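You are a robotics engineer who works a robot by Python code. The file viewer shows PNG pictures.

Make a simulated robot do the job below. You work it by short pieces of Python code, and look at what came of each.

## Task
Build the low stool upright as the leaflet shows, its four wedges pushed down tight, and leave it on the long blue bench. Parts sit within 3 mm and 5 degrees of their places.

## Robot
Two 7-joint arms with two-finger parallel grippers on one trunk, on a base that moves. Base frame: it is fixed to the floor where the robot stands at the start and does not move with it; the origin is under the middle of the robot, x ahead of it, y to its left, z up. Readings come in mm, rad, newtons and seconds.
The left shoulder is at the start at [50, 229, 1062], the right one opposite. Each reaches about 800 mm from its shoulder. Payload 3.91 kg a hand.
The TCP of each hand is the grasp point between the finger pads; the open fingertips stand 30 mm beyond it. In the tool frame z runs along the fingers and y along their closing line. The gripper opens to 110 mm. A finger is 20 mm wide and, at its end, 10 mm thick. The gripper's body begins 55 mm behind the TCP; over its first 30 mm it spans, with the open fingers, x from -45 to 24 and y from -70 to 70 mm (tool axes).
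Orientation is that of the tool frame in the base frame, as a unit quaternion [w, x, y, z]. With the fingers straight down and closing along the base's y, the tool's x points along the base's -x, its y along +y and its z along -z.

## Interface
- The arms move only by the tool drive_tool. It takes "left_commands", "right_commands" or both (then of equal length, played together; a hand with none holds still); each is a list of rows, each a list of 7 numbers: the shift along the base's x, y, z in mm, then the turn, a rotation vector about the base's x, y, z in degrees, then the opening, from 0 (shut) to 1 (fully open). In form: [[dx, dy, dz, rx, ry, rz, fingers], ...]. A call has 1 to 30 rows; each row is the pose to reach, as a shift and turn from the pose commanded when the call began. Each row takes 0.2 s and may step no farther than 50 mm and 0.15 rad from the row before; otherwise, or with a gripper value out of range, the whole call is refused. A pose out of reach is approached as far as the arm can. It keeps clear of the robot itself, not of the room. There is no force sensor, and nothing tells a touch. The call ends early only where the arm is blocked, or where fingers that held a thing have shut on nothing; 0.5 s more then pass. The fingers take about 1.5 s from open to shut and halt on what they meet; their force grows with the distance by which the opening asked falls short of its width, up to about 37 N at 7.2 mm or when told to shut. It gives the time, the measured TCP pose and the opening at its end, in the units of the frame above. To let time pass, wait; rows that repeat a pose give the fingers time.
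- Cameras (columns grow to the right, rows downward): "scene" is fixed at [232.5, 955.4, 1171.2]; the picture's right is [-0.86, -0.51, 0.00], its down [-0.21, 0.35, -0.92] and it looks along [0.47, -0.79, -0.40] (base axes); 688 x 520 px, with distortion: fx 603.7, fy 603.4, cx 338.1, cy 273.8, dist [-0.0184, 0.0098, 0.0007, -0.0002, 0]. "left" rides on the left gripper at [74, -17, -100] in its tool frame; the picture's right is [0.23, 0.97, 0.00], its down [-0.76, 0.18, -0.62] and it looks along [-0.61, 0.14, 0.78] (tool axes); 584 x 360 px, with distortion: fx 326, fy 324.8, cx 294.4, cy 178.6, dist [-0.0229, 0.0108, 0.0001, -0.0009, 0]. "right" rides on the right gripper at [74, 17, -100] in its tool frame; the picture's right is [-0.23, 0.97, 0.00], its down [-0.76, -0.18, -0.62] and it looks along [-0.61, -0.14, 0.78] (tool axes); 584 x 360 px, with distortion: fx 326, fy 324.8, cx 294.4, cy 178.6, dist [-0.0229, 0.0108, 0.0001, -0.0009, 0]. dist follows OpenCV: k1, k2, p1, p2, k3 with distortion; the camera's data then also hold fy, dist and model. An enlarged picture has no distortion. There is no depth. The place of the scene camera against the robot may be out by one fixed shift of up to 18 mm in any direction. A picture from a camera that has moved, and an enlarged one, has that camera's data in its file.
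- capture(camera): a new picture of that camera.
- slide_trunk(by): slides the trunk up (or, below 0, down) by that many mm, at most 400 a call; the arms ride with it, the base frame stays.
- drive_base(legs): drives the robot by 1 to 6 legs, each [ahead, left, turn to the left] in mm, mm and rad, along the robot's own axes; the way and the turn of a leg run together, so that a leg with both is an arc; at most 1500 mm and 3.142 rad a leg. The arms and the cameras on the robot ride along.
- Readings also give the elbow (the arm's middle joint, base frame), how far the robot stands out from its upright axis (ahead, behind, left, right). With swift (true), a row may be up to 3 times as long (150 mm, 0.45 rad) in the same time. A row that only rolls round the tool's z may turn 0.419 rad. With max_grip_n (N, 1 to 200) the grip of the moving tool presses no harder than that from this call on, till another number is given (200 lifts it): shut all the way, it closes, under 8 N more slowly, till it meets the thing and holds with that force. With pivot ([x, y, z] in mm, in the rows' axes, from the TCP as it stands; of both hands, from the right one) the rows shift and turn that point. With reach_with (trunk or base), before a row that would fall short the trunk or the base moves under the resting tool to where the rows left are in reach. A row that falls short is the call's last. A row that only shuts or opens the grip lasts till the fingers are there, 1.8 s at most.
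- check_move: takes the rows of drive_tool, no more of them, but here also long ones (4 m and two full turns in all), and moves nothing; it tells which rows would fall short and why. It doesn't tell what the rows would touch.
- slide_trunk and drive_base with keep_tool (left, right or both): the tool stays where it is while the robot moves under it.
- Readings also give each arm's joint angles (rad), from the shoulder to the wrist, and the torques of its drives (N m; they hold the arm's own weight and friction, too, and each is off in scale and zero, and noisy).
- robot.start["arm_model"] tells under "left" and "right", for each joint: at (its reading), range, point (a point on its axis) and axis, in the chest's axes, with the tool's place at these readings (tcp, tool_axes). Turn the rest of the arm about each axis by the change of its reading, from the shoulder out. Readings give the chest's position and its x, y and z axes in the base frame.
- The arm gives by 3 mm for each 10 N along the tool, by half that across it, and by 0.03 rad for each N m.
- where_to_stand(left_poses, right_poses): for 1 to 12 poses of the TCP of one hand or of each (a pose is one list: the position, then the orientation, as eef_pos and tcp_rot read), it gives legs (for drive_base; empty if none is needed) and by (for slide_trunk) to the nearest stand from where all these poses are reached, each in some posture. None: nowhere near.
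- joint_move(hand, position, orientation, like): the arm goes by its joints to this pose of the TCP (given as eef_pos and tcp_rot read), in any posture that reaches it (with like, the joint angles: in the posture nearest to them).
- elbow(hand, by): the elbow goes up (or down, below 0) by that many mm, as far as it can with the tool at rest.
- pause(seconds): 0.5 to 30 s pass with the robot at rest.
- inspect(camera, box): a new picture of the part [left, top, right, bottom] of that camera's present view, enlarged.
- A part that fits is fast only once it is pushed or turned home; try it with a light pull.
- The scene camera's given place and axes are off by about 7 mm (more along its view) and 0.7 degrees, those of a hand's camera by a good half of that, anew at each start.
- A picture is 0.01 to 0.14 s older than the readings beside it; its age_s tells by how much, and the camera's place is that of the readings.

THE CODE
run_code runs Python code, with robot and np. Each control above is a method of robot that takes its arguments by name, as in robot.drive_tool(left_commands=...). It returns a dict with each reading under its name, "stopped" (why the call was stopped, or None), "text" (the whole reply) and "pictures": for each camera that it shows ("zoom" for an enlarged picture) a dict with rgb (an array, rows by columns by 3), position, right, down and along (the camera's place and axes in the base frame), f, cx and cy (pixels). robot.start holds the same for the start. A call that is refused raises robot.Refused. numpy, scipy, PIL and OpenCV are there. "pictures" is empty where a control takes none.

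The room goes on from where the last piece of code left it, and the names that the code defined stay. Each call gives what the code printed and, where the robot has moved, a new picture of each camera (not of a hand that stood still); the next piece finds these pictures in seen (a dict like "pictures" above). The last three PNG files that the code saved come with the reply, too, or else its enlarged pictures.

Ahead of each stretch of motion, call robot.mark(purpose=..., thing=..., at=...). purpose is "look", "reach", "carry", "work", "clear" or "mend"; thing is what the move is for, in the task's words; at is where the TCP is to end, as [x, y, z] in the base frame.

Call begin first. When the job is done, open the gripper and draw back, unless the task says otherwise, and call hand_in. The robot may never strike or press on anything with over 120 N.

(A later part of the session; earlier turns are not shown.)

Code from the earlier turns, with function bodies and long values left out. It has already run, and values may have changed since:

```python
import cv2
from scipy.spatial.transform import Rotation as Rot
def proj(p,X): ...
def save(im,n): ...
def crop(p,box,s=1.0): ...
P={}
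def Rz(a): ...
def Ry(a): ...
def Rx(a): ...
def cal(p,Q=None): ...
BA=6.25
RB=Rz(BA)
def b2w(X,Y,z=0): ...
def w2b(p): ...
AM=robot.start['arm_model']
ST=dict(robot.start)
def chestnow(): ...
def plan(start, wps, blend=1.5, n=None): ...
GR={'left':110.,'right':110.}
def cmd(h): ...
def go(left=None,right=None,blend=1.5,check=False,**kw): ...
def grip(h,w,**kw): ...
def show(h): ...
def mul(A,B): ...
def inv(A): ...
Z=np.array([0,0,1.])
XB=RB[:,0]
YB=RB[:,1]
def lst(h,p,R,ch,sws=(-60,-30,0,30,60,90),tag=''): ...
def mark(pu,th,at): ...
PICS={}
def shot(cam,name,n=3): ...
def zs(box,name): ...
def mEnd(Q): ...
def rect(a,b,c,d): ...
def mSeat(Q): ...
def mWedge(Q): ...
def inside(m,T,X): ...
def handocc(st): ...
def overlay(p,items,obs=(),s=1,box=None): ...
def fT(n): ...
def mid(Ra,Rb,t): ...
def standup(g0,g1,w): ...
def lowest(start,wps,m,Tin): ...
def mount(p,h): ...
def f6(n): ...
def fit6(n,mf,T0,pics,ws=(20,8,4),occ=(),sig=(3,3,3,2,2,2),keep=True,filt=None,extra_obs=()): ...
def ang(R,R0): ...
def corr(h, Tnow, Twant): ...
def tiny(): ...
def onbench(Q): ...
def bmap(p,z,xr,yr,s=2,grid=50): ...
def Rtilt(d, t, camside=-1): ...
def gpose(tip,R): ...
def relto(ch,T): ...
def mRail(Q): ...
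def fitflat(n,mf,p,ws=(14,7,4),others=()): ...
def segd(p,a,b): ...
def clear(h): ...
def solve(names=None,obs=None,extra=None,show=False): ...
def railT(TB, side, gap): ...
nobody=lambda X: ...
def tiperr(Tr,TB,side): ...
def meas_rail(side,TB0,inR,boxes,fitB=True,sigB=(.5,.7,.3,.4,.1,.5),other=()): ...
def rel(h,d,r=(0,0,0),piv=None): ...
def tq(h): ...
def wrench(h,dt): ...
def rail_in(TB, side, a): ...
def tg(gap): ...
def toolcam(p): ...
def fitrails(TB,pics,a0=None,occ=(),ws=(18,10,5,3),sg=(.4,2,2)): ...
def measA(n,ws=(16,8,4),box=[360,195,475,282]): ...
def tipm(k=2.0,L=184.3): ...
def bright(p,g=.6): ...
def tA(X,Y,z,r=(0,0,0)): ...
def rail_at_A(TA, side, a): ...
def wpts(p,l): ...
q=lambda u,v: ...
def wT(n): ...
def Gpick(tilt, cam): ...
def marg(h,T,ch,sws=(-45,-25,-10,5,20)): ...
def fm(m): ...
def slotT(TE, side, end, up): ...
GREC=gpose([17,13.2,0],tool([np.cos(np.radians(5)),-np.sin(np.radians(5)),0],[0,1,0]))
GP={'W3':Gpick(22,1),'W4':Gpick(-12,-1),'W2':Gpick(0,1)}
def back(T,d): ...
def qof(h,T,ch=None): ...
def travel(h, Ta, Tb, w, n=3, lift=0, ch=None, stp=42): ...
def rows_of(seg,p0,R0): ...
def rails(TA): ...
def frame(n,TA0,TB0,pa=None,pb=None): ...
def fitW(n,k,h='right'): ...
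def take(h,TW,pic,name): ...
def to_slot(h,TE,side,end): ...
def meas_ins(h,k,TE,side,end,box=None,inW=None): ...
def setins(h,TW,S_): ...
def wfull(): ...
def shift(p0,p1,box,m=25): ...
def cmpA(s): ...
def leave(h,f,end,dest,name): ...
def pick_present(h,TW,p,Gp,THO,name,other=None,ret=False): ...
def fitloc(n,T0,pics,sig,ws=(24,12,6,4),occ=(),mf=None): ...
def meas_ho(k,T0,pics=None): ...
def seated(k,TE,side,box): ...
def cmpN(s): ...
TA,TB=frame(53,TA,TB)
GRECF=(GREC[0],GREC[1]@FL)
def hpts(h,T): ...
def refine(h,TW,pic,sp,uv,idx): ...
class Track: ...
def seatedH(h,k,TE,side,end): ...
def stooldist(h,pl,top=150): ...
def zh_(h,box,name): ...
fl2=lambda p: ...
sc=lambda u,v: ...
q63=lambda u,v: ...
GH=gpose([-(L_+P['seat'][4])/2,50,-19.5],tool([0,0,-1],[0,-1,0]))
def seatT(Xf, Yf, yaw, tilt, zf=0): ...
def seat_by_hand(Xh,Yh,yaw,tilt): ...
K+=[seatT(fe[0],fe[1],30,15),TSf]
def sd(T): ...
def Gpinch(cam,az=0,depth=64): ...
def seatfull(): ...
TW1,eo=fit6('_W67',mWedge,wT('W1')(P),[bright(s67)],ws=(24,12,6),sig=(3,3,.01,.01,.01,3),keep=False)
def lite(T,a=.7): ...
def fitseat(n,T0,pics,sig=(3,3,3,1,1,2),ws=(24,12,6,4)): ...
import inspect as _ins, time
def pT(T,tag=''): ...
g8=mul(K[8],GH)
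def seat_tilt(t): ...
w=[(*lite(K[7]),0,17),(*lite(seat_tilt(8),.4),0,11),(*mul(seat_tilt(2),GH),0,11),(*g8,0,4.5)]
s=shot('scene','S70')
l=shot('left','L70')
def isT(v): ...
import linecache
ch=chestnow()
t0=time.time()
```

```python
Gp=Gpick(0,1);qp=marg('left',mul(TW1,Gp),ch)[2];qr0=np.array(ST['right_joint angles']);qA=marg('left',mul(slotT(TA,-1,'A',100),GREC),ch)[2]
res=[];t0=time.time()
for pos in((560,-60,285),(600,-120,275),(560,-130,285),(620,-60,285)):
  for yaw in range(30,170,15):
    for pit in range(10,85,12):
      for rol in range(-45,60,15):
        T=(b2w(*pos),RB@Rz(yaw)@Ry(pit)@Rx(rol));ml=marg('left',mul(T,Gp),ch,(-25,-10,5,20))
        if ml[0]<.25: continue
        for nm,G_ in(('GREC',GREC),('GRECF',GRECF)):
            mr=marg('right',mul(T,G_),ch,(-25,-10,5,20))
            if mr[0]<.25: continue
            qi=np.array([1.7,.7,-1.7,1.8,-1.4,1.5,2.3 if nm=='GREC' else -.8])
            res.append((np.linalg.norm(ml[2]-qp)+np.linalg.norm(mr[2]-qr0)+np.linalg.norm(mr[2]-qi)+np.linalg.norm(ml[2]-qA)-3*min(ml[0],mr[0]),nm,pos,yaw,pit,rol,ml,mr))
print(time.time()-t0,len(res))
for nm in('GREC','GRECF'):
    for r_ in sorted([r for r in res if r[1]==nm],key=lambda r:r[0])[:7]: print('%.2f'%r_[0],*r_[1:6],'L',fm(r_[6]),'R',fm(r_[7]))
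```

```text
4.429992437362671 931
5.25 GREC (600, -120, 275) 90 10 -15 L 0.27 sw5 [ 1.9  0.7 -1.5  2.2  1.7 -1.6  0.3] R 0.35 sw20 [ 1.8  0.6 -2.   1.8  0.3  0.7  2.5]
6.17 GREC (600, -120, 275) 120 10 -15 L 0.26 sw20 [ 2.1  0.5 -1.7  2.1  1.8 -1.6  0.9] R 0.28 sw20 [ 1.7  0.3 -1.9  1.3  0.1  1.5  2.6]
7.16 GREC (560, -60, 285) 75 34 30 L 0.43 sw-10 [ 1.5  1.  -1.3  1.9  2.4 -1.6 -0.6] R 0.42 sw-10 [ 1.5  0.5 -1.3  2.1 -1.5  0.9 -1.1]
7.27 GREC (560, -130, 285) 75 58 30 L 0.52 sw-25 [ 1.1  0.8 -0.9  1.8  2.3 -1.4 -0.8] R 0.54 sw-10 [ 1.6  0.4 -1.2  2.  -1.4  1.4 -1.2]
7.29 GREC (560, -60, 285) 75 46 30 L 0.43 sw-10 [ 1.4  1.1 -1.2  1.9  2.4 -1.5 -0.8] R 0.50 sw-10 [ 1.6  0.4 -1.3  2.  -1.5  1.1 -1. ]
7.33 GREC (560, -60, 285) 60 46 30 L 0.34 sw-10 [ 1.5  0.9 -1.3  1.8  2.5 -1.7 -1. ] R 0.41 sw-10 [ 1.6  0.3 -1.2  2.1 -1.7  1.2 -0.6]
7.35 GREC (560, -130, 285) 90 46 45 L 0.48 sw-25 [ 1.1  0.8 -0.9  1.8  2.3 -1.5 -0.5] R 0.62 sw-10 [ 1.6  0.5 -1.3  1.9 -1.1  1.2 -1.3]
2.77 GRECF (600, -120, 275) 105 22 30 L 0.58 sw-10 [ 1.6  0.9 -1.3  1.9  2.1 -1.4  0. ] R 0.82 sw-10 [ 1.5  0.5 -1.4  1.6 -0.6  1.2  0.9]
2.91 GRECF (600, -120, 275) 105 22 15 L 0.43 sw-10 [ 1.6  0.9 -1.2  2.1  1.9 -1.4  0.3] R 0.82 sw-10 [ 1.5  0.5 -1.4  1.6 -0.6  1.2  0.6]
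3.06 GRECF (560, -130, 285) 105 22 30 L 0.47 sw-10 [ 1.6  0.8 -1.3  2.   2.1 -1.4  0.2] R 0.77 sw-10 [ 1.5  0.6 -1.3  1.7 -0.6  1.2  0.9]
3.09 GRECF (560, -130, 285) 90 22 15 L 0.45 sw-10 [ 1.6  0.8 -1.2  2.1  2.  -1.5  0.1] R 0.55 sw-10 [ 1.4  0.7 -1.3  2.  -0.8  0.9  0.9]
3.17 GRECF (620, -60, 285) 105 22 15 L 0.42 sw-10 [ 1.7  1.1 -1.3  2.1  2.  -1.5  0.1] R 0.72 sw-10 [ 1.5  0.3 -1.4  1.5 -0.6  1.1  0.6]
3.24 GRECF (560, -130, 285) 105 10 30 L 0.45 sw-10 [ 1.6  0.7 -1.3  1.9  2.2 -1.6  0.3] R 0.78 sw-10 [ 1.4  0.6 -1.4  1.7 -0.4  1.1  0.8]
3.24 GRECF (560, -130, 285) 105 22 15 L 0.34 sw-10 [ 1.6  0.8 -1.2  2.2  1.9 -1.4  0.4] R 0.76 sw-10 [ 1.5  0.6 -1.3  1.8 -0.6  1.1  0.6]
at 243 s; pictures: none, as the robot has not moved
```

```python
THO3=mul(back(cmd('right'),-40),inv(GRECF));pT(THO3,'THO3')
for tilt in(0,-8,8):
    print(tilt,'L',fm(marg('left',mul(THO3,Gpick(tilt,1)),ch)),'R',fm(marg('right',mul(THO3,GRECF),ch)))
lst('left',*mul(THO3,Gp),ch,(-45,-30,-15,0,15,30))
# re-measure wedge and seat with the scene camera
sW=zs([105,355,220,442],'sW70')
Tn,eo=fit6('_W70',mWedge,TW1,[sW],ws=(14,8,4),sig=(2,2,.01,.01,.01,2),keep=False);pT(Tn,'W1');print(ang(Tn[1],TW1[1]))
save(overlay(sW,[(wfull(),Tn)],eo,1.3),'a.png')
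TS8,eo=fitseat('_S70',K[8],[PICS['S70'],PICS['L70']],sig=(3,3,.05,.05,.05,2));pT(TS8,'seat');print(ang(TS8[1],K[8][1]))
save(overlay(PICS['L70'],[(seatfull(),TS8)],eo[1:],.6),'b.png')
d=mul(inv(TS8),toolcam(PICS['L70']));print(d)
```

```text
THO3 [ 603.3 -223.6  286.5] axes(bench) x [ 0.1  0.9 -0.4] y [-0.8  0.3  0.4] z [0.5 0.2 0.8]
0 L 0.43 sw5 [ 1.8  0.4 -1.6  1.4  2.4 -1.5 -0.5] R 0.67 sw-10 [ 1.4  0.8 -1.3  1.8 -0.7  1.   1. ]
-8 L 0.50 sw-10 [ 1.6  0.5 -1.3  1.5  2.2 -1.5 -0.4] R 0.67 sw-10 [ 1.4  0.8 -1.3  1.8 -0.7  1.   1. ]
8 L 0.30 sw5 [ 1.8  0.3 -1.6  1.3  2.3 -1.7 -0.5] R 0.67 sw-10 [ 1.4  0.8 -1.3  1.8 -0.7  1.   1. ]
 [ 617.  -173.5  294.3] d 494
   sw -30 [ 1.42  0.3  -0.98  1.39  1.92 -1.85 -0.27] m 0.16 [641. 130. 311.]
   sw -30 [ 1.42  0.3  -0.98  1.39 -1.22  1.85  2.87] m 0.13 [641. 130. 311.]
   sw -15 [ 1.58  0.38 -1.24  1.39  2.1  -1.69 -0.34] m 0.31 [645. 150. 353.]
   sw -15 [ 1.58  0.38 -1.24  1.39 -1.04  1.69  2.8 ] m 0.20 [645. 150. 353.]
   sw 0 [ 1.75  0.41 -1.51  1.39  2.3  -1.55 -0.44] m 0.45 [641. 161. 399.]
   sw 0 [ 1.75  0.41 -1.51  1.39 -0.85  1.55  2.7 ] m 0.30 [641. 161. 399.]
   sw 15 [ 1.93  0.4  -1.78  1.39  2.5  -1.44 -0.57] m 0.36 [629. 162. 445.]
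   sw 15 [ 1.93  0.4  -1.78  1.39 -0.64  1.44  2.58] m 0.43 [629. 162. 445.]
   sw 30 [ 2.1   0.34 -2.05  1.39  2.73 -1.35 -0.72] m 0.13 [611. 154. 487.]
   sw 30 [ 2.1   0.34 -2.05  1.39 -0.41  1.35  2.43] m 0.52 [611. 154. 487.]
_W70 [-0.07  0.04  0.    0.    0.    0.04] | pic shifts | n,med [(51, 0.07)]
W1 [803.5 479.4   5.9] axes(bench) x [-1.  -0.1  0. ] y [ 0.1 -1.  -0. ] z [ 0. -0.  1.]
[0.   0.   0.04]
_S70 [ 1.23 -1.56  0.15 -0.11 -0.06  0.35] | pic shifts [-0.66 -3.88  0.52  0.27  0.04 -0.03] | n,med [(83, 0.25), (37, 0.42)]
seat [587.2 547.4  18.9] axes(bench) x [ 0.9  0.5 -0. ] y [-0.5  0.9 -0. ] z [-0.  0.  1.]
[-0.11 -0.06  0.35]
(array([-154.8,   51.2,    8.8]), array([[ 0., -1., -0.],
       [-1., -0.,  0.],
       [-0.,  0., -1.]]))
at 243 s; pictures: a.png, b.png
```

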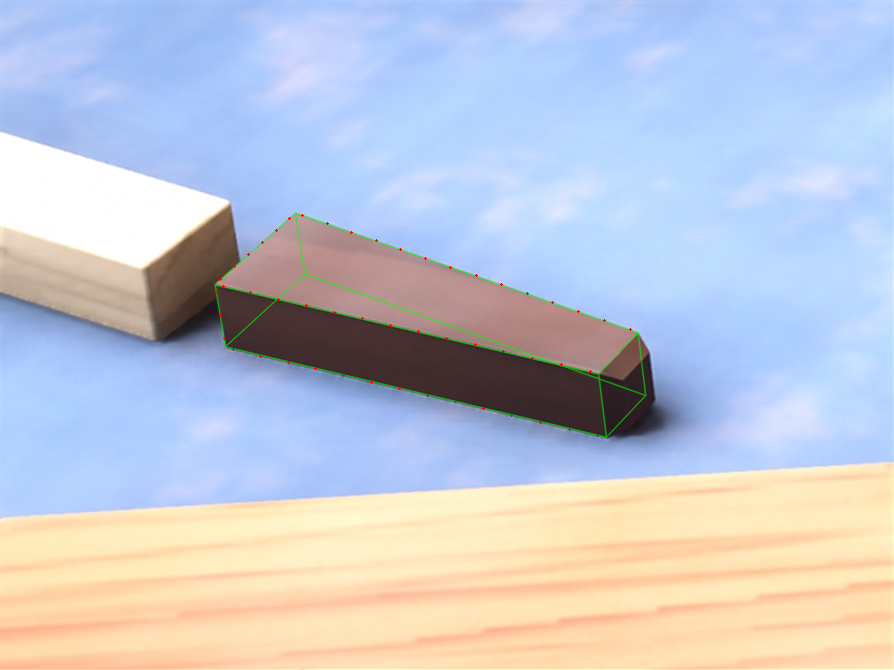

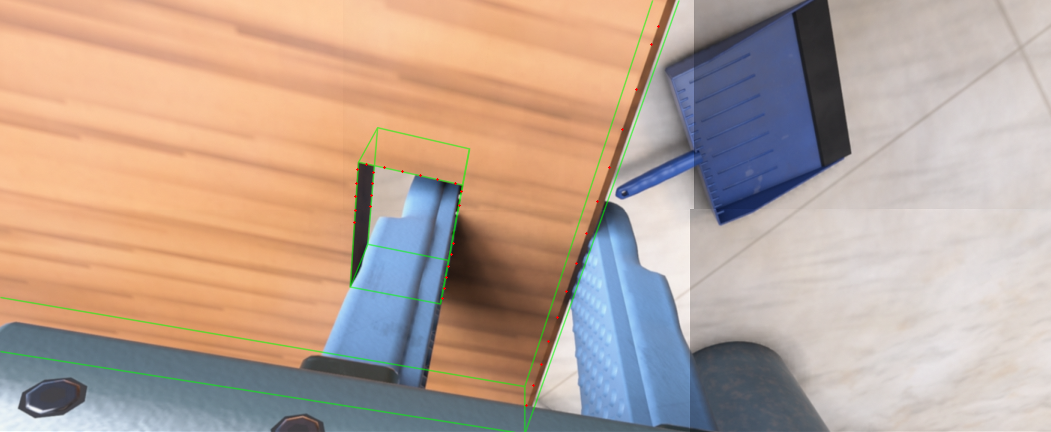

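```python
gW=mul(TW1,Gp);c=cmd('left');u1=(c[0]+24*Z,c[1]);u2=(c[0]+55*Z,c[1]);pg=(gW[0]+40*Z,gW[1]);pg0=(gW[0]+75*Z-15*XB,gW[1])
w=[(*u1,37,11),(*u2,37,22)]+travel('left',u2,pg0,36,3,15)+[(*pg,36,20)]
GR['left']=37
t=go(left=w+[(*gW,36)],check=True);print(t);assert t.startswith('every')
mark('clear','seat',u2[0]);grip('left',37)
go(left=[(*u1,37,11),(*u2,37,22)],blend=1)
mark('mend','fourth wedge',gW[0])
go(left=w[2:]);show('left')
TW,p=fitW('W1',71,'left');pT(TW);print(toolcam(p)[0]-cmd('left')[0])
s=shot('scene','S71');save(overlay(s,[(seatfull(),TS8),(wfull(),TW1)],s=.7),'b.png')
```

```text
every row is in reach
left width 37.3
left tcp_b [759.4 467.1  72. ] w 37.3 q [ 1.02  1.58 -1.31  1.21  1.69 -1.3   0.05] elbow_b [471.1 450.6 339.3] chest z 1064.9
   err [-0.  -0.5  0.2] [-0.23  0.01 -0.04]
_W71 [ 0.11  1.01 -0.    0.   -0.    0.  ] | pic shifts [-0.04  0.18 -0.25 -0.01 -0.03 -0.02] | n,med [(46, 0.19)]
 [803.7 480.3   5.9] axes(bench) x [-1.  -0.1 -0. ] y [ 0.1 -1.  -0. ] z [-0. -0.  1.]
[ 0.6  0.  -0.6]
at 249 s; pictures: scene, left, a.png, b.png
```

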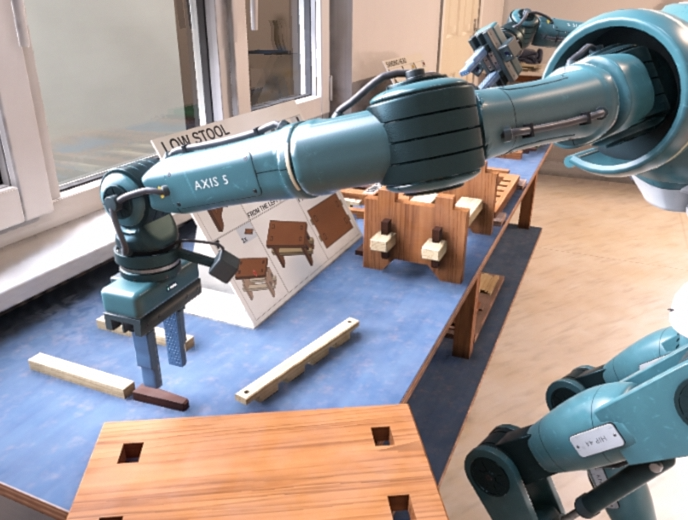

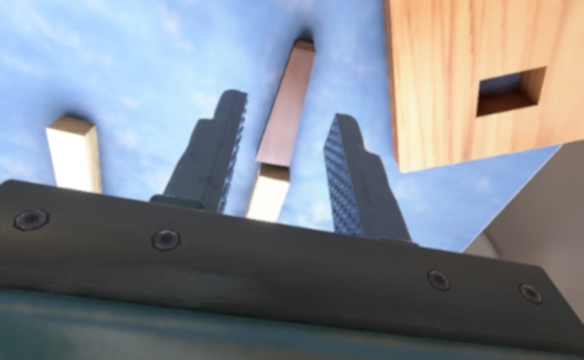

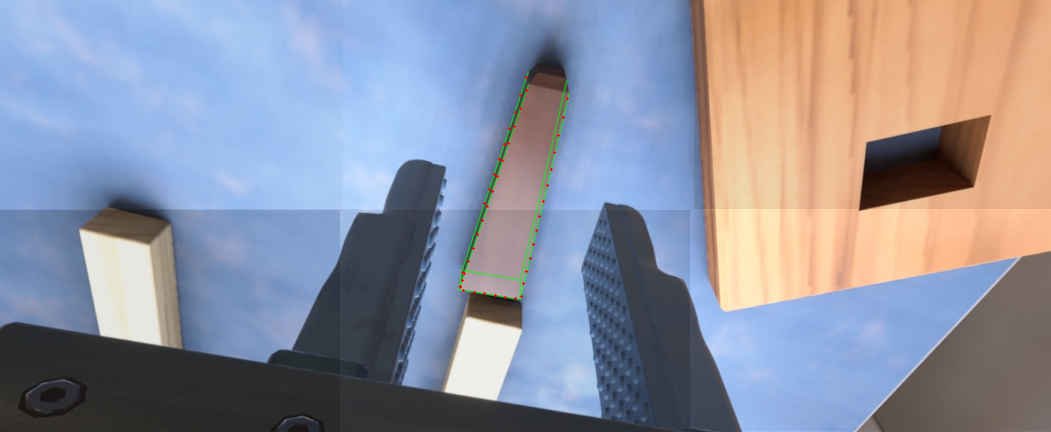

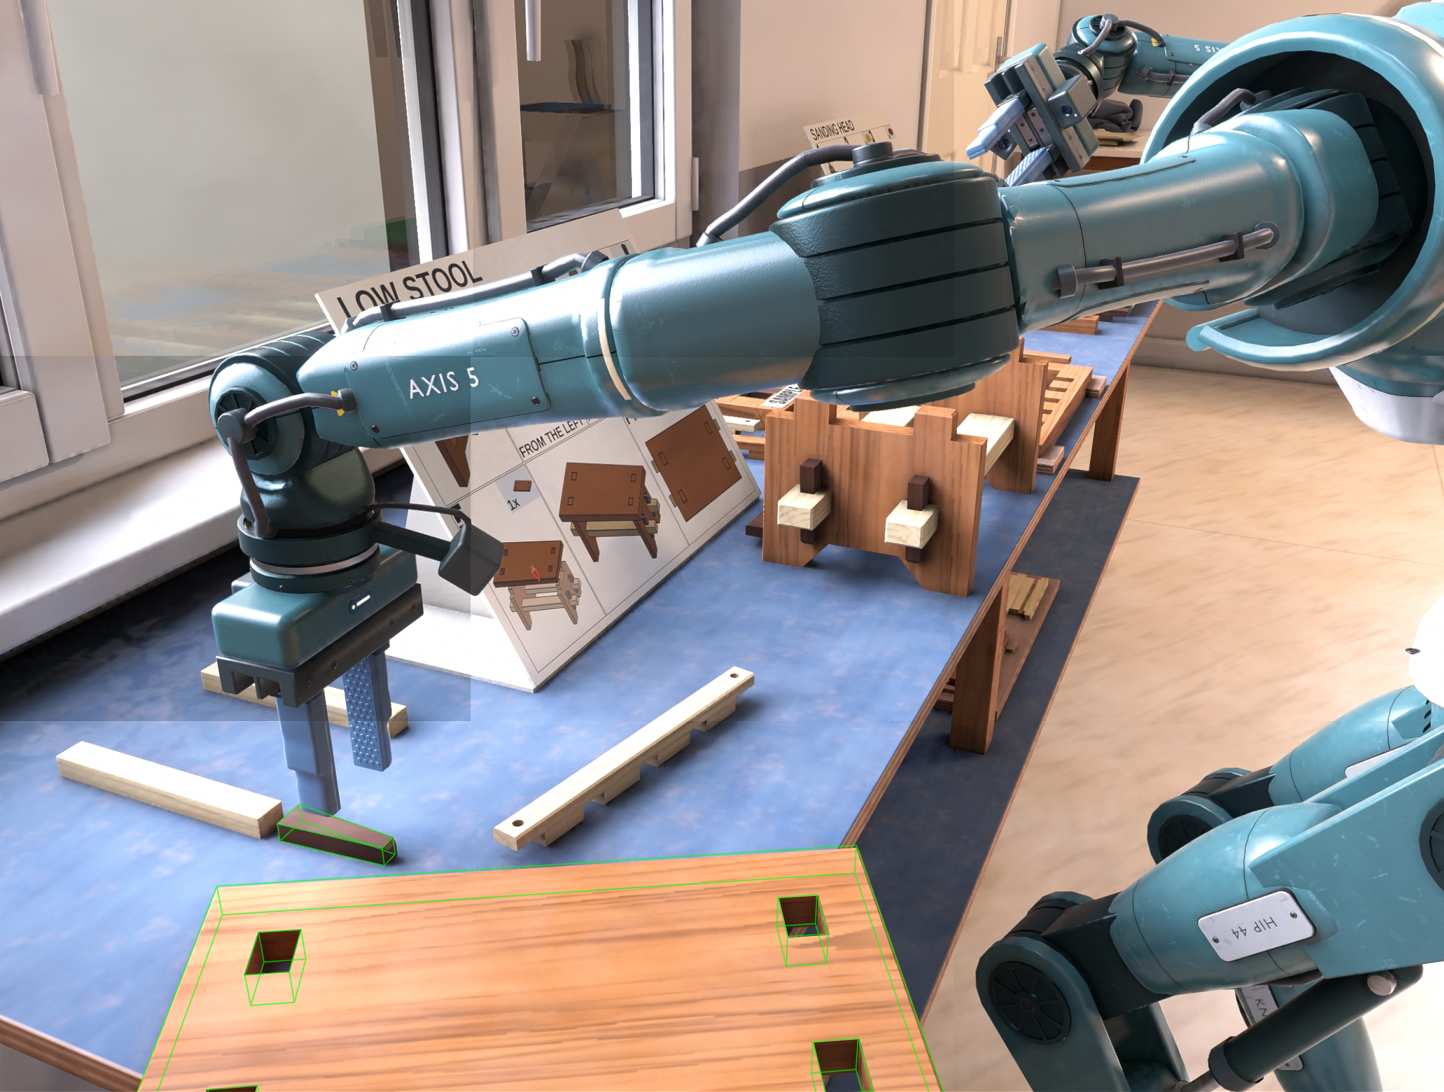

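```python
g=mul(mul(mul(TW,Gp),inv(toolcam(p))),cmd('left'));g=((g[0]+mul(TW,Gp)[0])/2,mul(TW,Gp)[1]);pT(g)
ho=mul(THO3,Gp);up=(g[0]+70*Z,g[1]);h2=(ho[0]+45*THO3[1][:,0]+12*Z,ho[1])
wc=[(*up,0,25)]+travel('left',up,h2,0,4,70)+[(*ho,0,20)]
pl=plan((*g,0),wc);print(len(pl),stooldist('left',pl))
def leafdist(h,pl):
    o=[]
    for T in pl:
        V=(hpts(h,T)-[0,0,P['zb'][0]])@RB;z=np.clip(((V[:,0]-760)*.6+V[:,2])/1.36,0,262);Q=np.c_[760+.6*z,np.clip(V[:,1],-150,254),z];o.append(round(np.linalg.norm(V-Q,axis=1).min()))
    return o
print(leafdist('left',pl))
t=go(left=[(*g,36,14)]+wc,check=True);print(t);assert t.startswith('every')
mark('mend','fourth wedge',g[0]);go(left=[(*g,34,14)]);show('left')
grip('left',0,max_grip_n=20)
l=shot('left','L72');sW=zs([105,355,220,442],'sW72')
save(np.hstack([overlay(l,[(wfull(),TW)],s=1,box=[550,100,1250,700]),cv2.resize(overlay(sW,[(wfull(),TW)]),(800,600))]),'a.png')
```

```text
[759.2 468.7  32.1] axes(bench) x [-1.  -0.1 -0. ] y [-0.1  1.   0. ] z [ 0.  0. -1.]
23 [423, 423, 423, 410, 384, 350, 318, 289, 262, 240, 224, 199, 171, 145, 125, 116, 115, 115, 115, 115, 117, 119, 120]
[162, 163, 165, 154, 132, 118, 120, 126, 119, 115, 125, 138, 149, 159, 171, 183, 194, 197, 200, 204, 208, 211, 212]
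every row is in reach
left tcp_b [758.2 468.1  31.8] w 34.2 q [ 0.95  1.53 -1.36  1.16  1.73 -1.19  0.03] elbow_b [477.8 447.  330.1] chest z 1064.9
   err [-1.1 -0.5 -0.3] [-0.23  0.01 -0.04]
left width 14.3
at 252 s; pictures: scene, left, a.png
```

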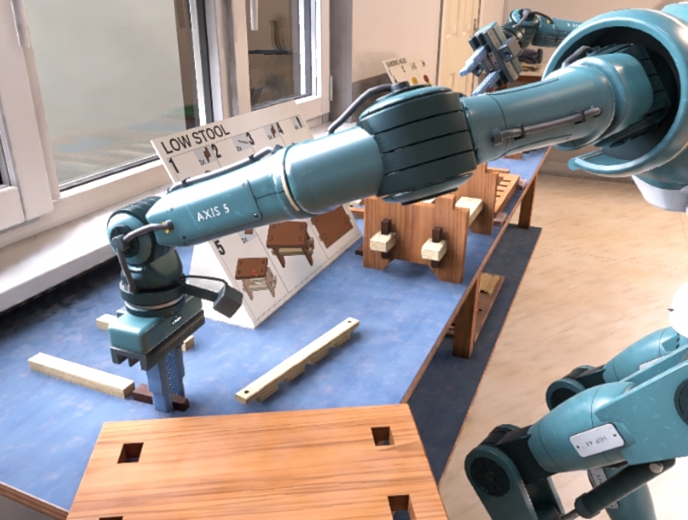

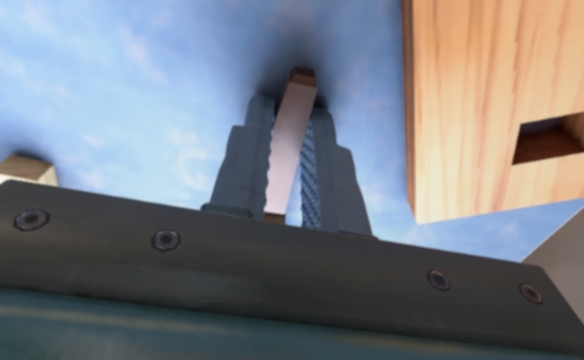

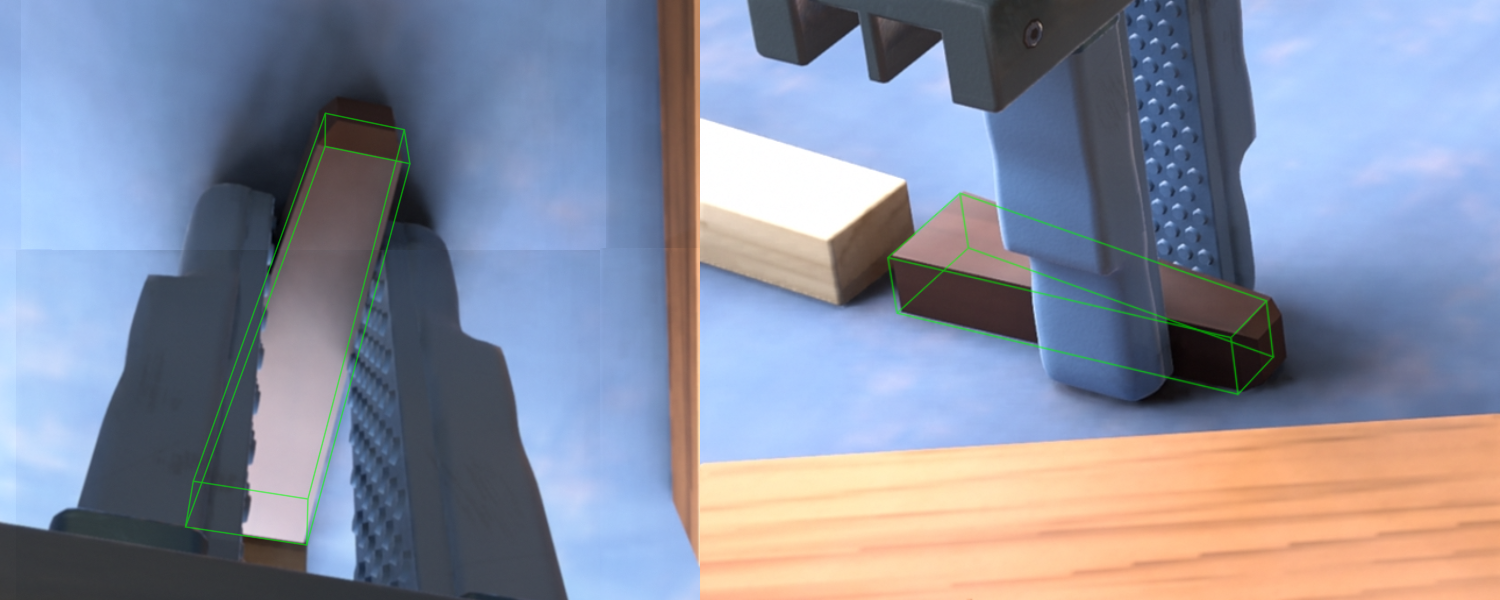

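```python
mark('carry','fourth wedge',ho[0]);go(left=wc);show('left');show('right')
TW,a,b=meas_ho(73,THO3);pT(TW);d=mul(inv(mul(TW,GRECF)),toolcam(a));print(d[0],np.degrees(Rot.from_matrix(d[1]).as_rotvec()))
```

```text
left tcp_b [ 615.4 -172.9  294.3] w 14.3 q [ 1.52  0.38 -1.16  1.41  2.05 -1.73 -0.31] elbow_b [644.4 145.2 341.5] chest z 1065.0
   err [-1.6  0.6  0. ] [-0.   -0.18  0.36]
right tcp_b [ 580.8 -266.   314.4] w 36.4 q [ 1.64  0.92 -1.51  1.76 -0.54  0.99  0.9 ] elbow_b [ 259.1 -547.8  360.9] chest z 1065.0
_w [-0.94  1.2  -0.63 -0.12  0.14  0.16] [(50, 0.41), (15, 0.4)]
 [ 601.9 -224.2  286.9] axes(bench) x [ 0.1  0.9 -0.4] y [-0.8  0.3  0.4] z [0.5 0.2 0.8]
[  1.2   0.3 -37.4] [0.1 0.1 0.2]
at 256 s; pictures: scene, left, a.png
```

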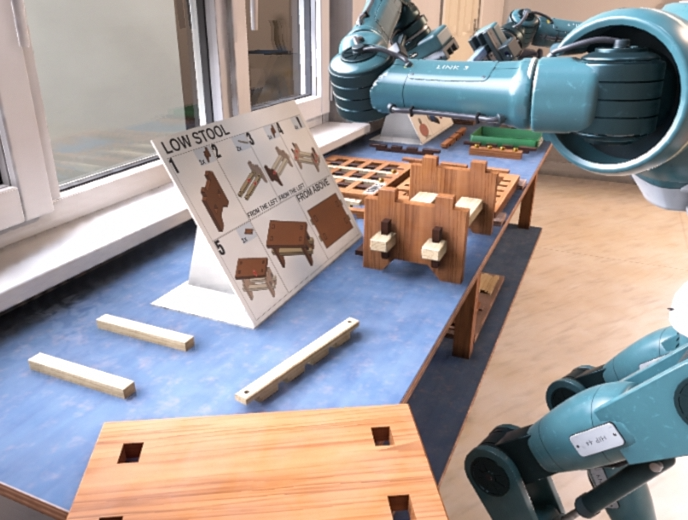

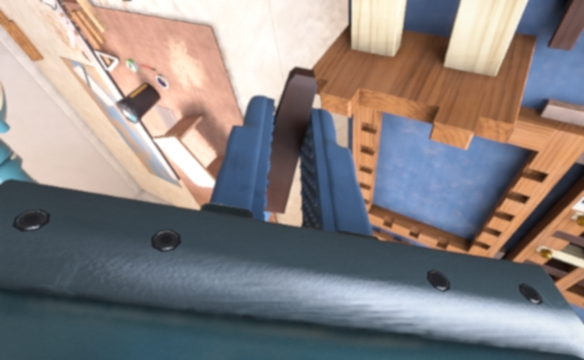

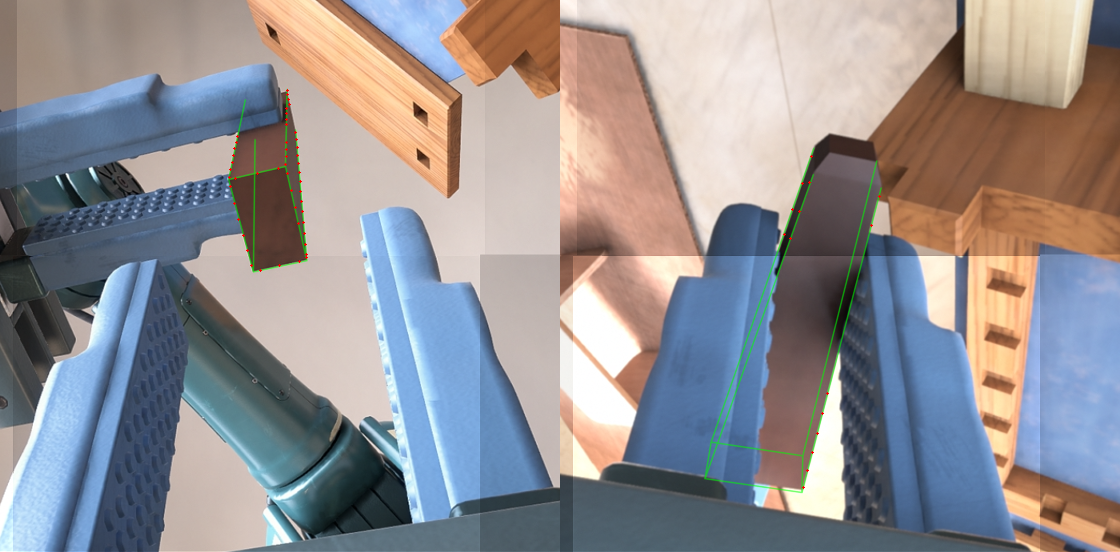

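```python
g=mul(mul(mul(TW,GRECF),inv(toolcam(a))),cmd('right'))
mark('reach','fourth wedge',g[0]);go(right=[(*g,30,12)]);grip('right',0,max_grip_n=200);assert 9.5<ST['right_grip_width']<13.5
TA,TB=frame(74,TA,TB)
pre=mul(slotT(TB,-1,'B',152),GRECF);pre=(pre[0]-7*YB,pre[1]);hi=(pre[0]+35*Z-8*YB,pre[1])
c=cmd('right');wr=[(*back(c,.5),0,.25)]+travel('right',c,hi,0,3,10)+[(*pre,0,20)]
cl=cmd('left');bl=back(cl,35);bl2=(bl[0]+75*YB+15*Z-10*XB,bl[1]);wl=[(*bl,34,14),(*bl2,34,25),(*back(bl2,.5),34,.05)]
n=max(len(plan((*cmd(h),GR[h]),w)) for h,w in(('left',wl),('right',wr)))
pl_=plan((*cl,34),wl,n=n);pr_=plan((*c,0),wr,n=n)
print(n,[round(np.linalg.norm(hpts('left',a_)[:,None]-hpts('right',b_)[None],axis=2).min()) for a_,b_ in zip(pl_,pr_)])
print('wedge tip',[w2b(mul(mul(b_,inv(GRECF)),(np.array([73,5,0.]),np.eye(3)))[0]).round().tolist() for b_ in pr_])
print('left tip in wedge frame',[mul(mul(GRECF,inv(b_)),back(a_,-30))[0].round().tolist() for a_,b_ in zip(pl_,pr_)][:8])
print(go(left=wl,right=wr,check=True));tiny()
```

```text
right width 10.8
_FA74 [-0.37  2.13 -0.   -0.01 -0.    0.17] | pic shifts | n,med [(190, 0.08)]
_FB74 [ 0.44  2.11 -0.   -0.12 -0.    0.04] | pic shifts | n,med [(122, 0.06)]
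A [612.7 -27.4  -0. ] [-0.12 -0.02  0.12] B [ 613.4 -286.7   -0. ] [-0.17 -0.01  0.1 ]
24 [31, 32, 36, 48, 64, 84, 105, 129, 146, 155, 158, 161, 166, 172, 172, 166, 160, 156, 152, 149, 149, 149, 150, 151]
wedge tip [[611.0, -157.0, 263.0], [610.0, -158.0, 263.0], [609.0, -160.0, 262.0], [607.0, -165.0, 258.0], [604.0, -172.0, 254.0], [602.0, -179.0, 250.0], [601.0, -186.0, 247.0], [600.0, -194.0, 243.0], [599.0, -201.0, 240.0], [596.0, -209.0, 235.0], [593.0, -216.0, 231.0], [590.0, -224.0, 227.0], [588.0, -232.0, 223.0], [586.0, -241.0, 219.0], [585.0, -250.0, 215.0], [582.0, -258.0, 211.0], [578.0, -266.0, 206.0], [575.0, -275.0, 202.0], [572.0, -284.0, 198.0], [570.0, -294.0, 194.0], [569.0, -302.0, 189.0], [568.0, -303.0, 177.0], [568.0, -300.0, 160.0], [568.0, -298.0, 154.0]]
left tip in wedge frame [[48.0, 8.0, -2.0], [48.0, 8.0, 5.0], [49.0, 8.0, 16.0], [52.0, 5.0, 31.0], [59.0, 4.0, 47.0], [70.0, 3.0, 63.0], [81.0, -0.0, 83.0], [89.0, -8.0, 105.0]]
every row is in reach
at 259 s; pictures: scene, right
```

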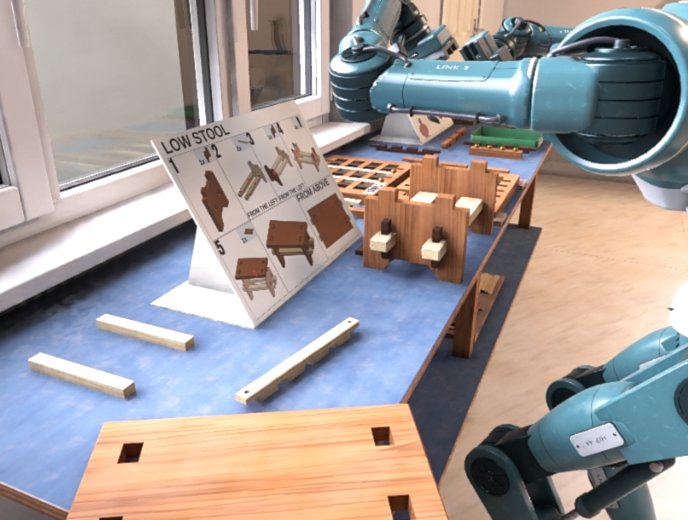

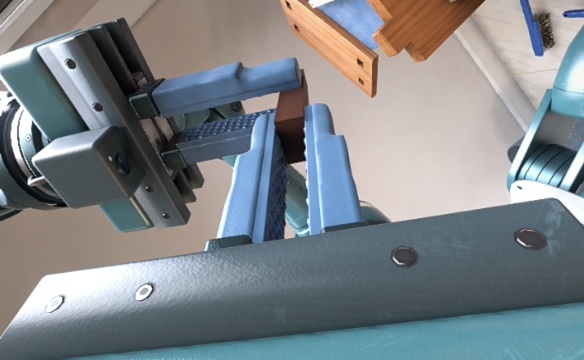

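```python
wl=[(*bl,34,14),(*bl2,34,18),(*back(bl2,.5),34,.045)]
print(len(plan((*cl,34),wl)),len(plan((*c,0),wr)))
mark('carry','fourth wedge',mul(slotT(TB,-1,'B',24),GRECF)[0])
grip('left',34,max_grip_n=200)
go(left=wl,right=wr);show('left');show('right')
a=shot('right','R75');b=shot('left','L75');s75=zs([430,110,545,197],'s75')
TW0=mul(toolcam(a),inv(GRECF));it=[(wfull(),TW0),(mEnd(P),TB),(mRail(P),railT(TB,-1,-.45))]
save(overlay(a,it,s=.9),'a.png');save(overlay(b,it,s=.9),'b.png');save(overlay(s75,it,s=1.3),'c.png')
```

```text
20 24
left width 34.4
left tcp_b [624.6 -89.  337.8] w 34.4 q [ 1.56  0.58 -1.08  1.54  2.17 -1.85 -0.28] elbow_b [639.8 211.6 353.6] chest z 1064.6
   err [-0.7  0.6 -0.6] [-0.   -0.18  0.36]
right tcp_b [ 566.9 -307.4  240.8] w 10.8 q [ 1.77  0.64 -1.56  1.75 -1.33  1.62 -0.84] elbow_b [ 333.7 -503.8  395.6] chest z 1064.6
   err [-1.5  1.5  0.9] [-0.12  0.07 -0.1 ]
at 264 s; pictures: scene, right, left, a.png, b.png, c.png
```

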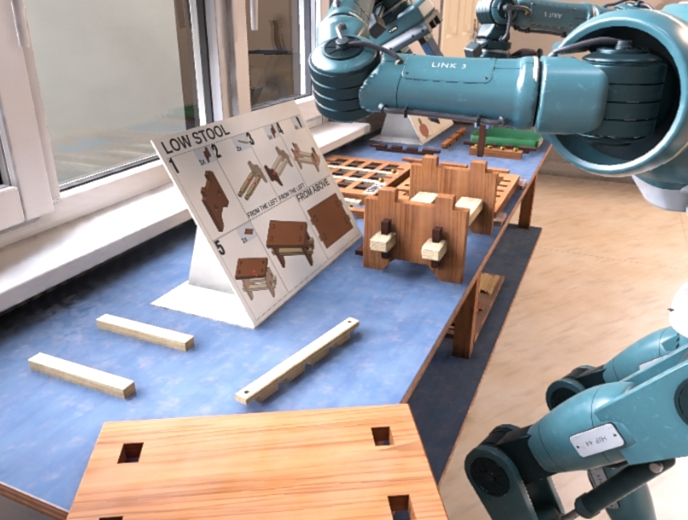

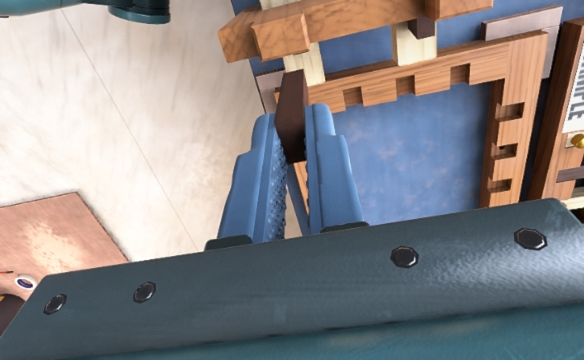

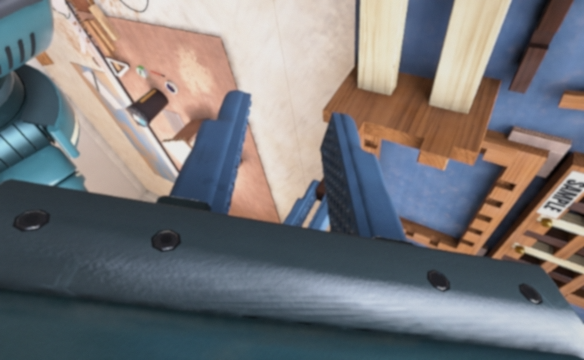

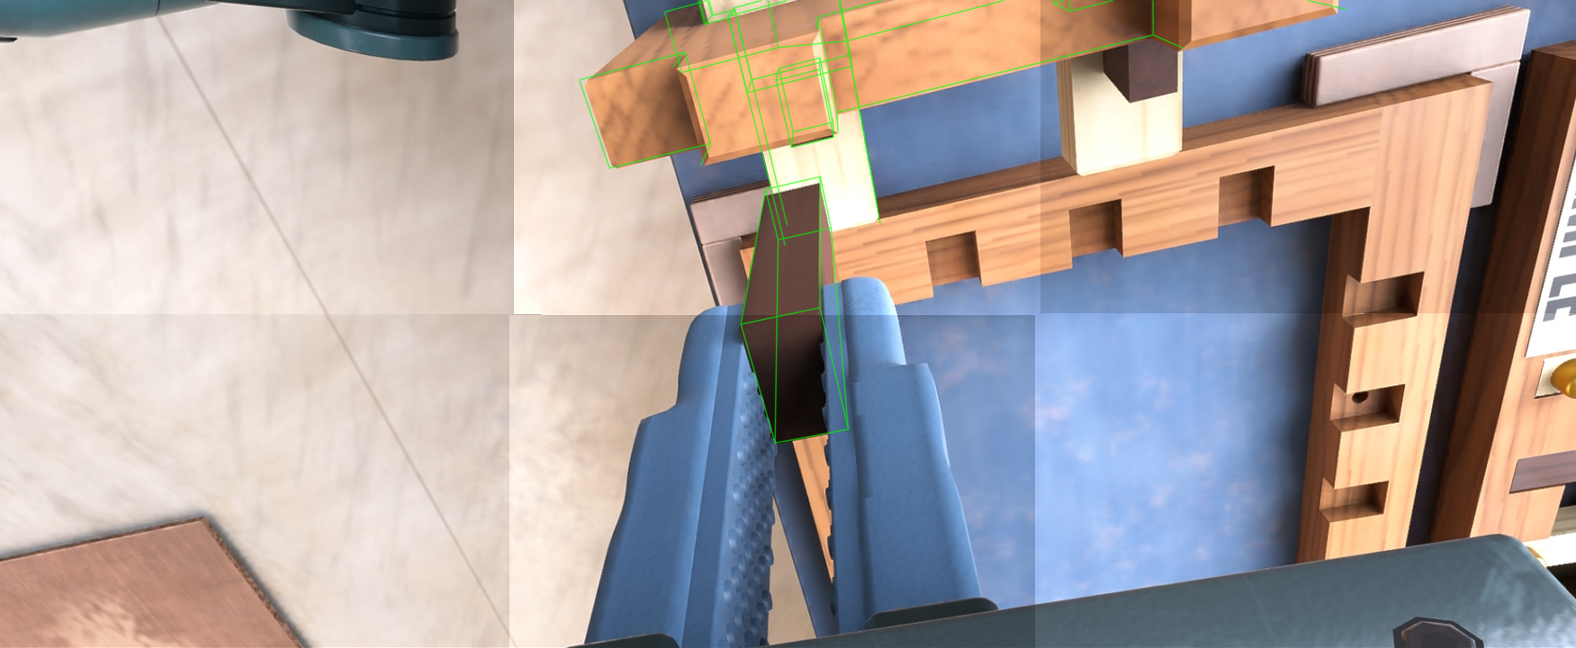

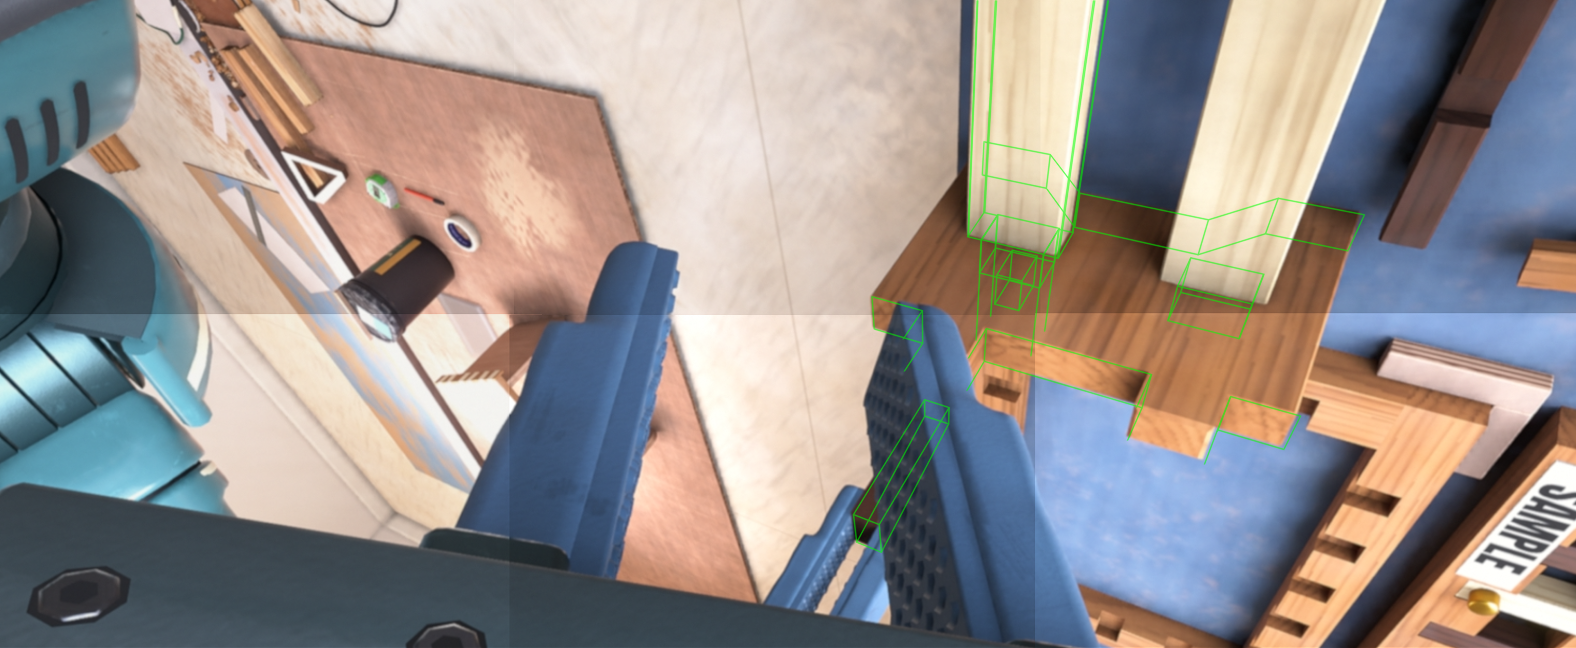

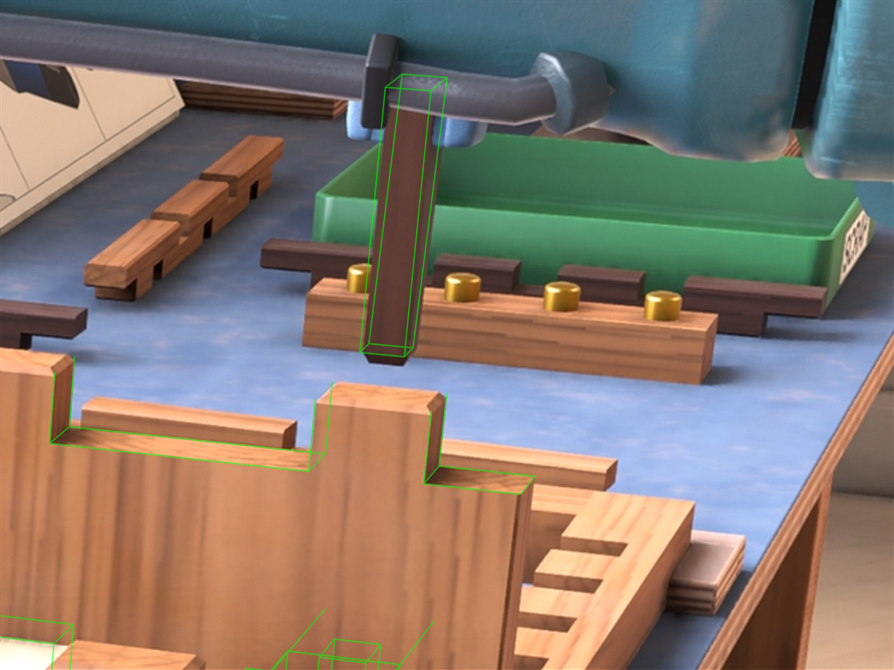

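```python
TW,S_,inW=meas_ins('right',76,TB,-1,'B',box=[430,110,545,197],inW=inv(GRECF))
a=PICS['R76'];print(P[a['id']]);d=mul(inW,GRECF);print('in hand vs nominal',d[0],np.degrees(Rot.from_matrix(d[1]).as_rotvec()));pT(toolcam(a),'tool by cam');pT(cmd('right'),'cmd');print(ang(toolcam(a)[1],cmd('right')[1]))
z=zh_('right',[255,20,352,110],'z76');z['id']=a['id']
Tr=railT(TB,-1,-.45);Tr=(Tr[0]+RB@P['_g'],Tr[1]);print(P['rail'])
save(np.hstack([overlay(z,[(wfull(),TW),(mEnd(P),TB),(mRail(P),Tr)],s=1.5),crop(z,[0,0,z['rgb'].shape[1],z['rgb'].shape[0]],1.5)['rgb']]),'b.png')
```

```text
_W76 [-0.93 -1.57 -2.27 -0.14 -0.21 -0.34] | pic shifts [-0.32 -0.06 -2.16 -0.13  0.04 -0.12] | n,med [(35, 0.64), (40, 0.13)]
head above rail 149.9 | head off plate 6.74 side 1.59 | tip off plate 7.11 side 1.51 [-0.31 -0.07 -0.34] rail [-0.11, 0.33, -0.01]
[-0.3 -0.1 -2.2 -0.1  0.  -0.1]
in hand vs nominal [-1.7 -1.   2.1] [-0.2 -0.1  0.3]
tool by cam [ 567.6 -307.1  240.1] axes(bench) x [-0.   1.   0.1] y [ 1.  0. -0.] z [-0.   0.1 -1. ]
cmd [ 568.4 -308.9  239.9] axes(bench) x [-0.   1.   0.1] y [1. 0. 0.] z [-0.   0.1 -1. ]
[-0.17  0.15 -0.  ]
[184.5 119.7  22.   15.   19.8 137.8 156.4   6.3]
at 264 s; pictures: a.png, b.png
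```

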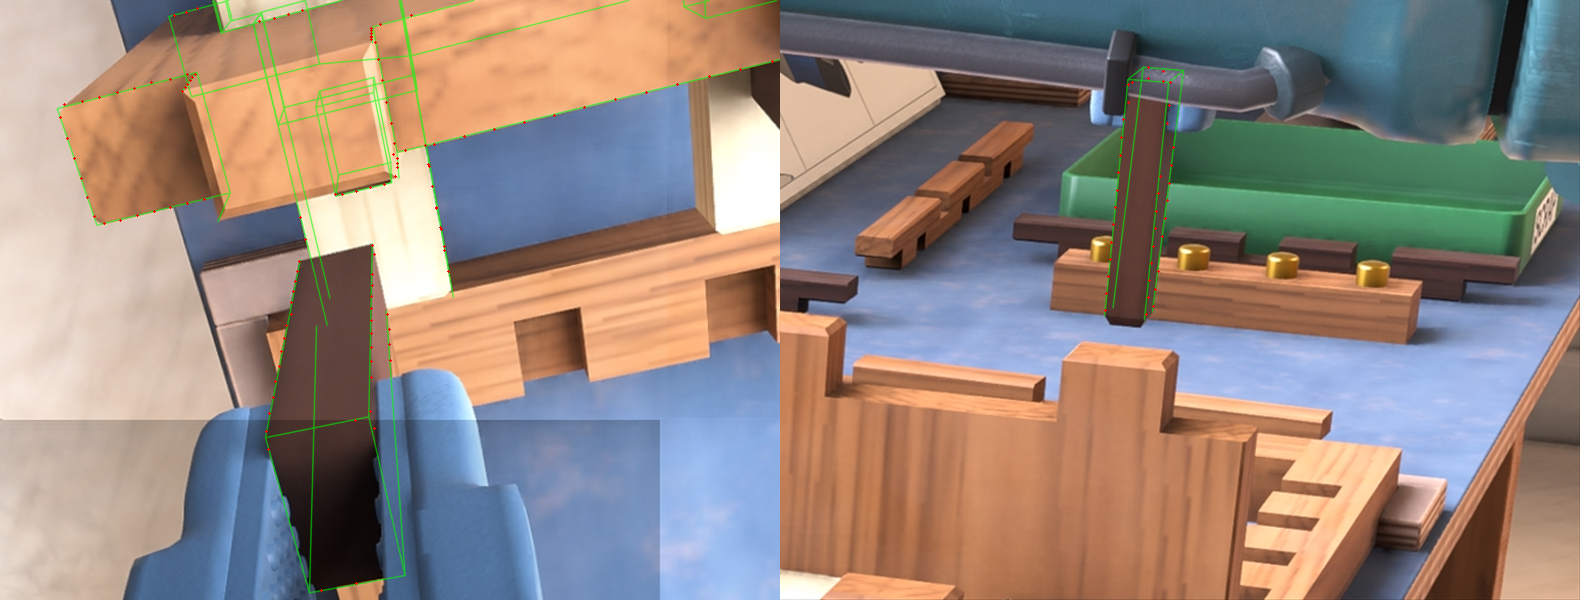

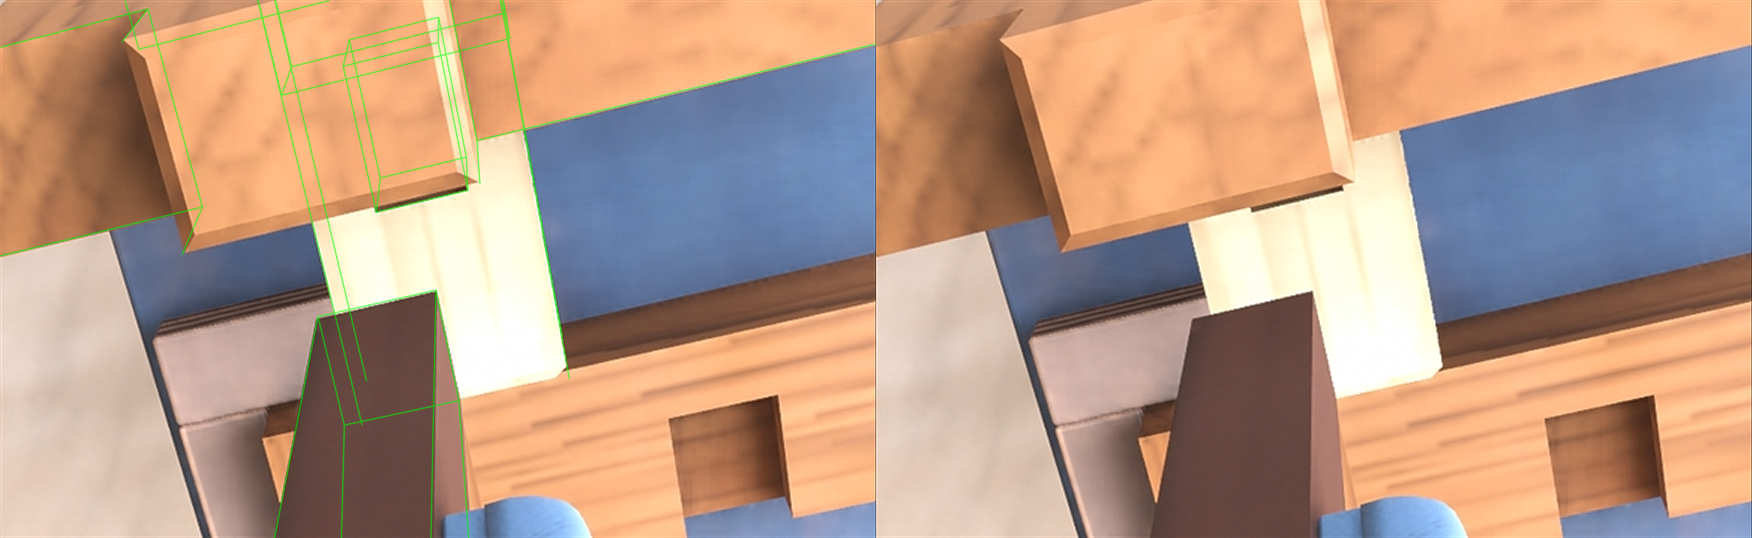

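```python
s76=PICS['s76'];bx=[255,235,345,305]
V=wfull()['V']@TW[1].T+TW[0];print(((proj(cal(s76),V)-bx[:2])*9).round())
save(np.hstack([overlay(bright(s76,.5),[(wfull(),TW),(mEnd(P),TB)],s=9,box=bx),crop(bright(s76,.5),bx,9)['rgb']]),'a.png')
pT(toolcam(PICS['R75']),'R75 reading');print(P['right'],P['left'])
```

```text
[[  395. -1504.]
 [  214.   329.]
 [  278.   266.]
 [  514. -1598.]
 [  710. -1479.]
 [  522.   359.]
 [  584.   296.]
 [  825. -1573.]]
R75 reading [ 567.6 -308.1  238.2] axes(bench) x [0.  1.  0.1] y [ 1. -0. -0.] z [-0.   0.1 -1. ]
[-0.3  0.3  1.1 -0.3 -0.2 -0. ] [ 1.4  4.5  3.4  0.4  0.6 -0.2]
at 264 s; pictures: a.png
```

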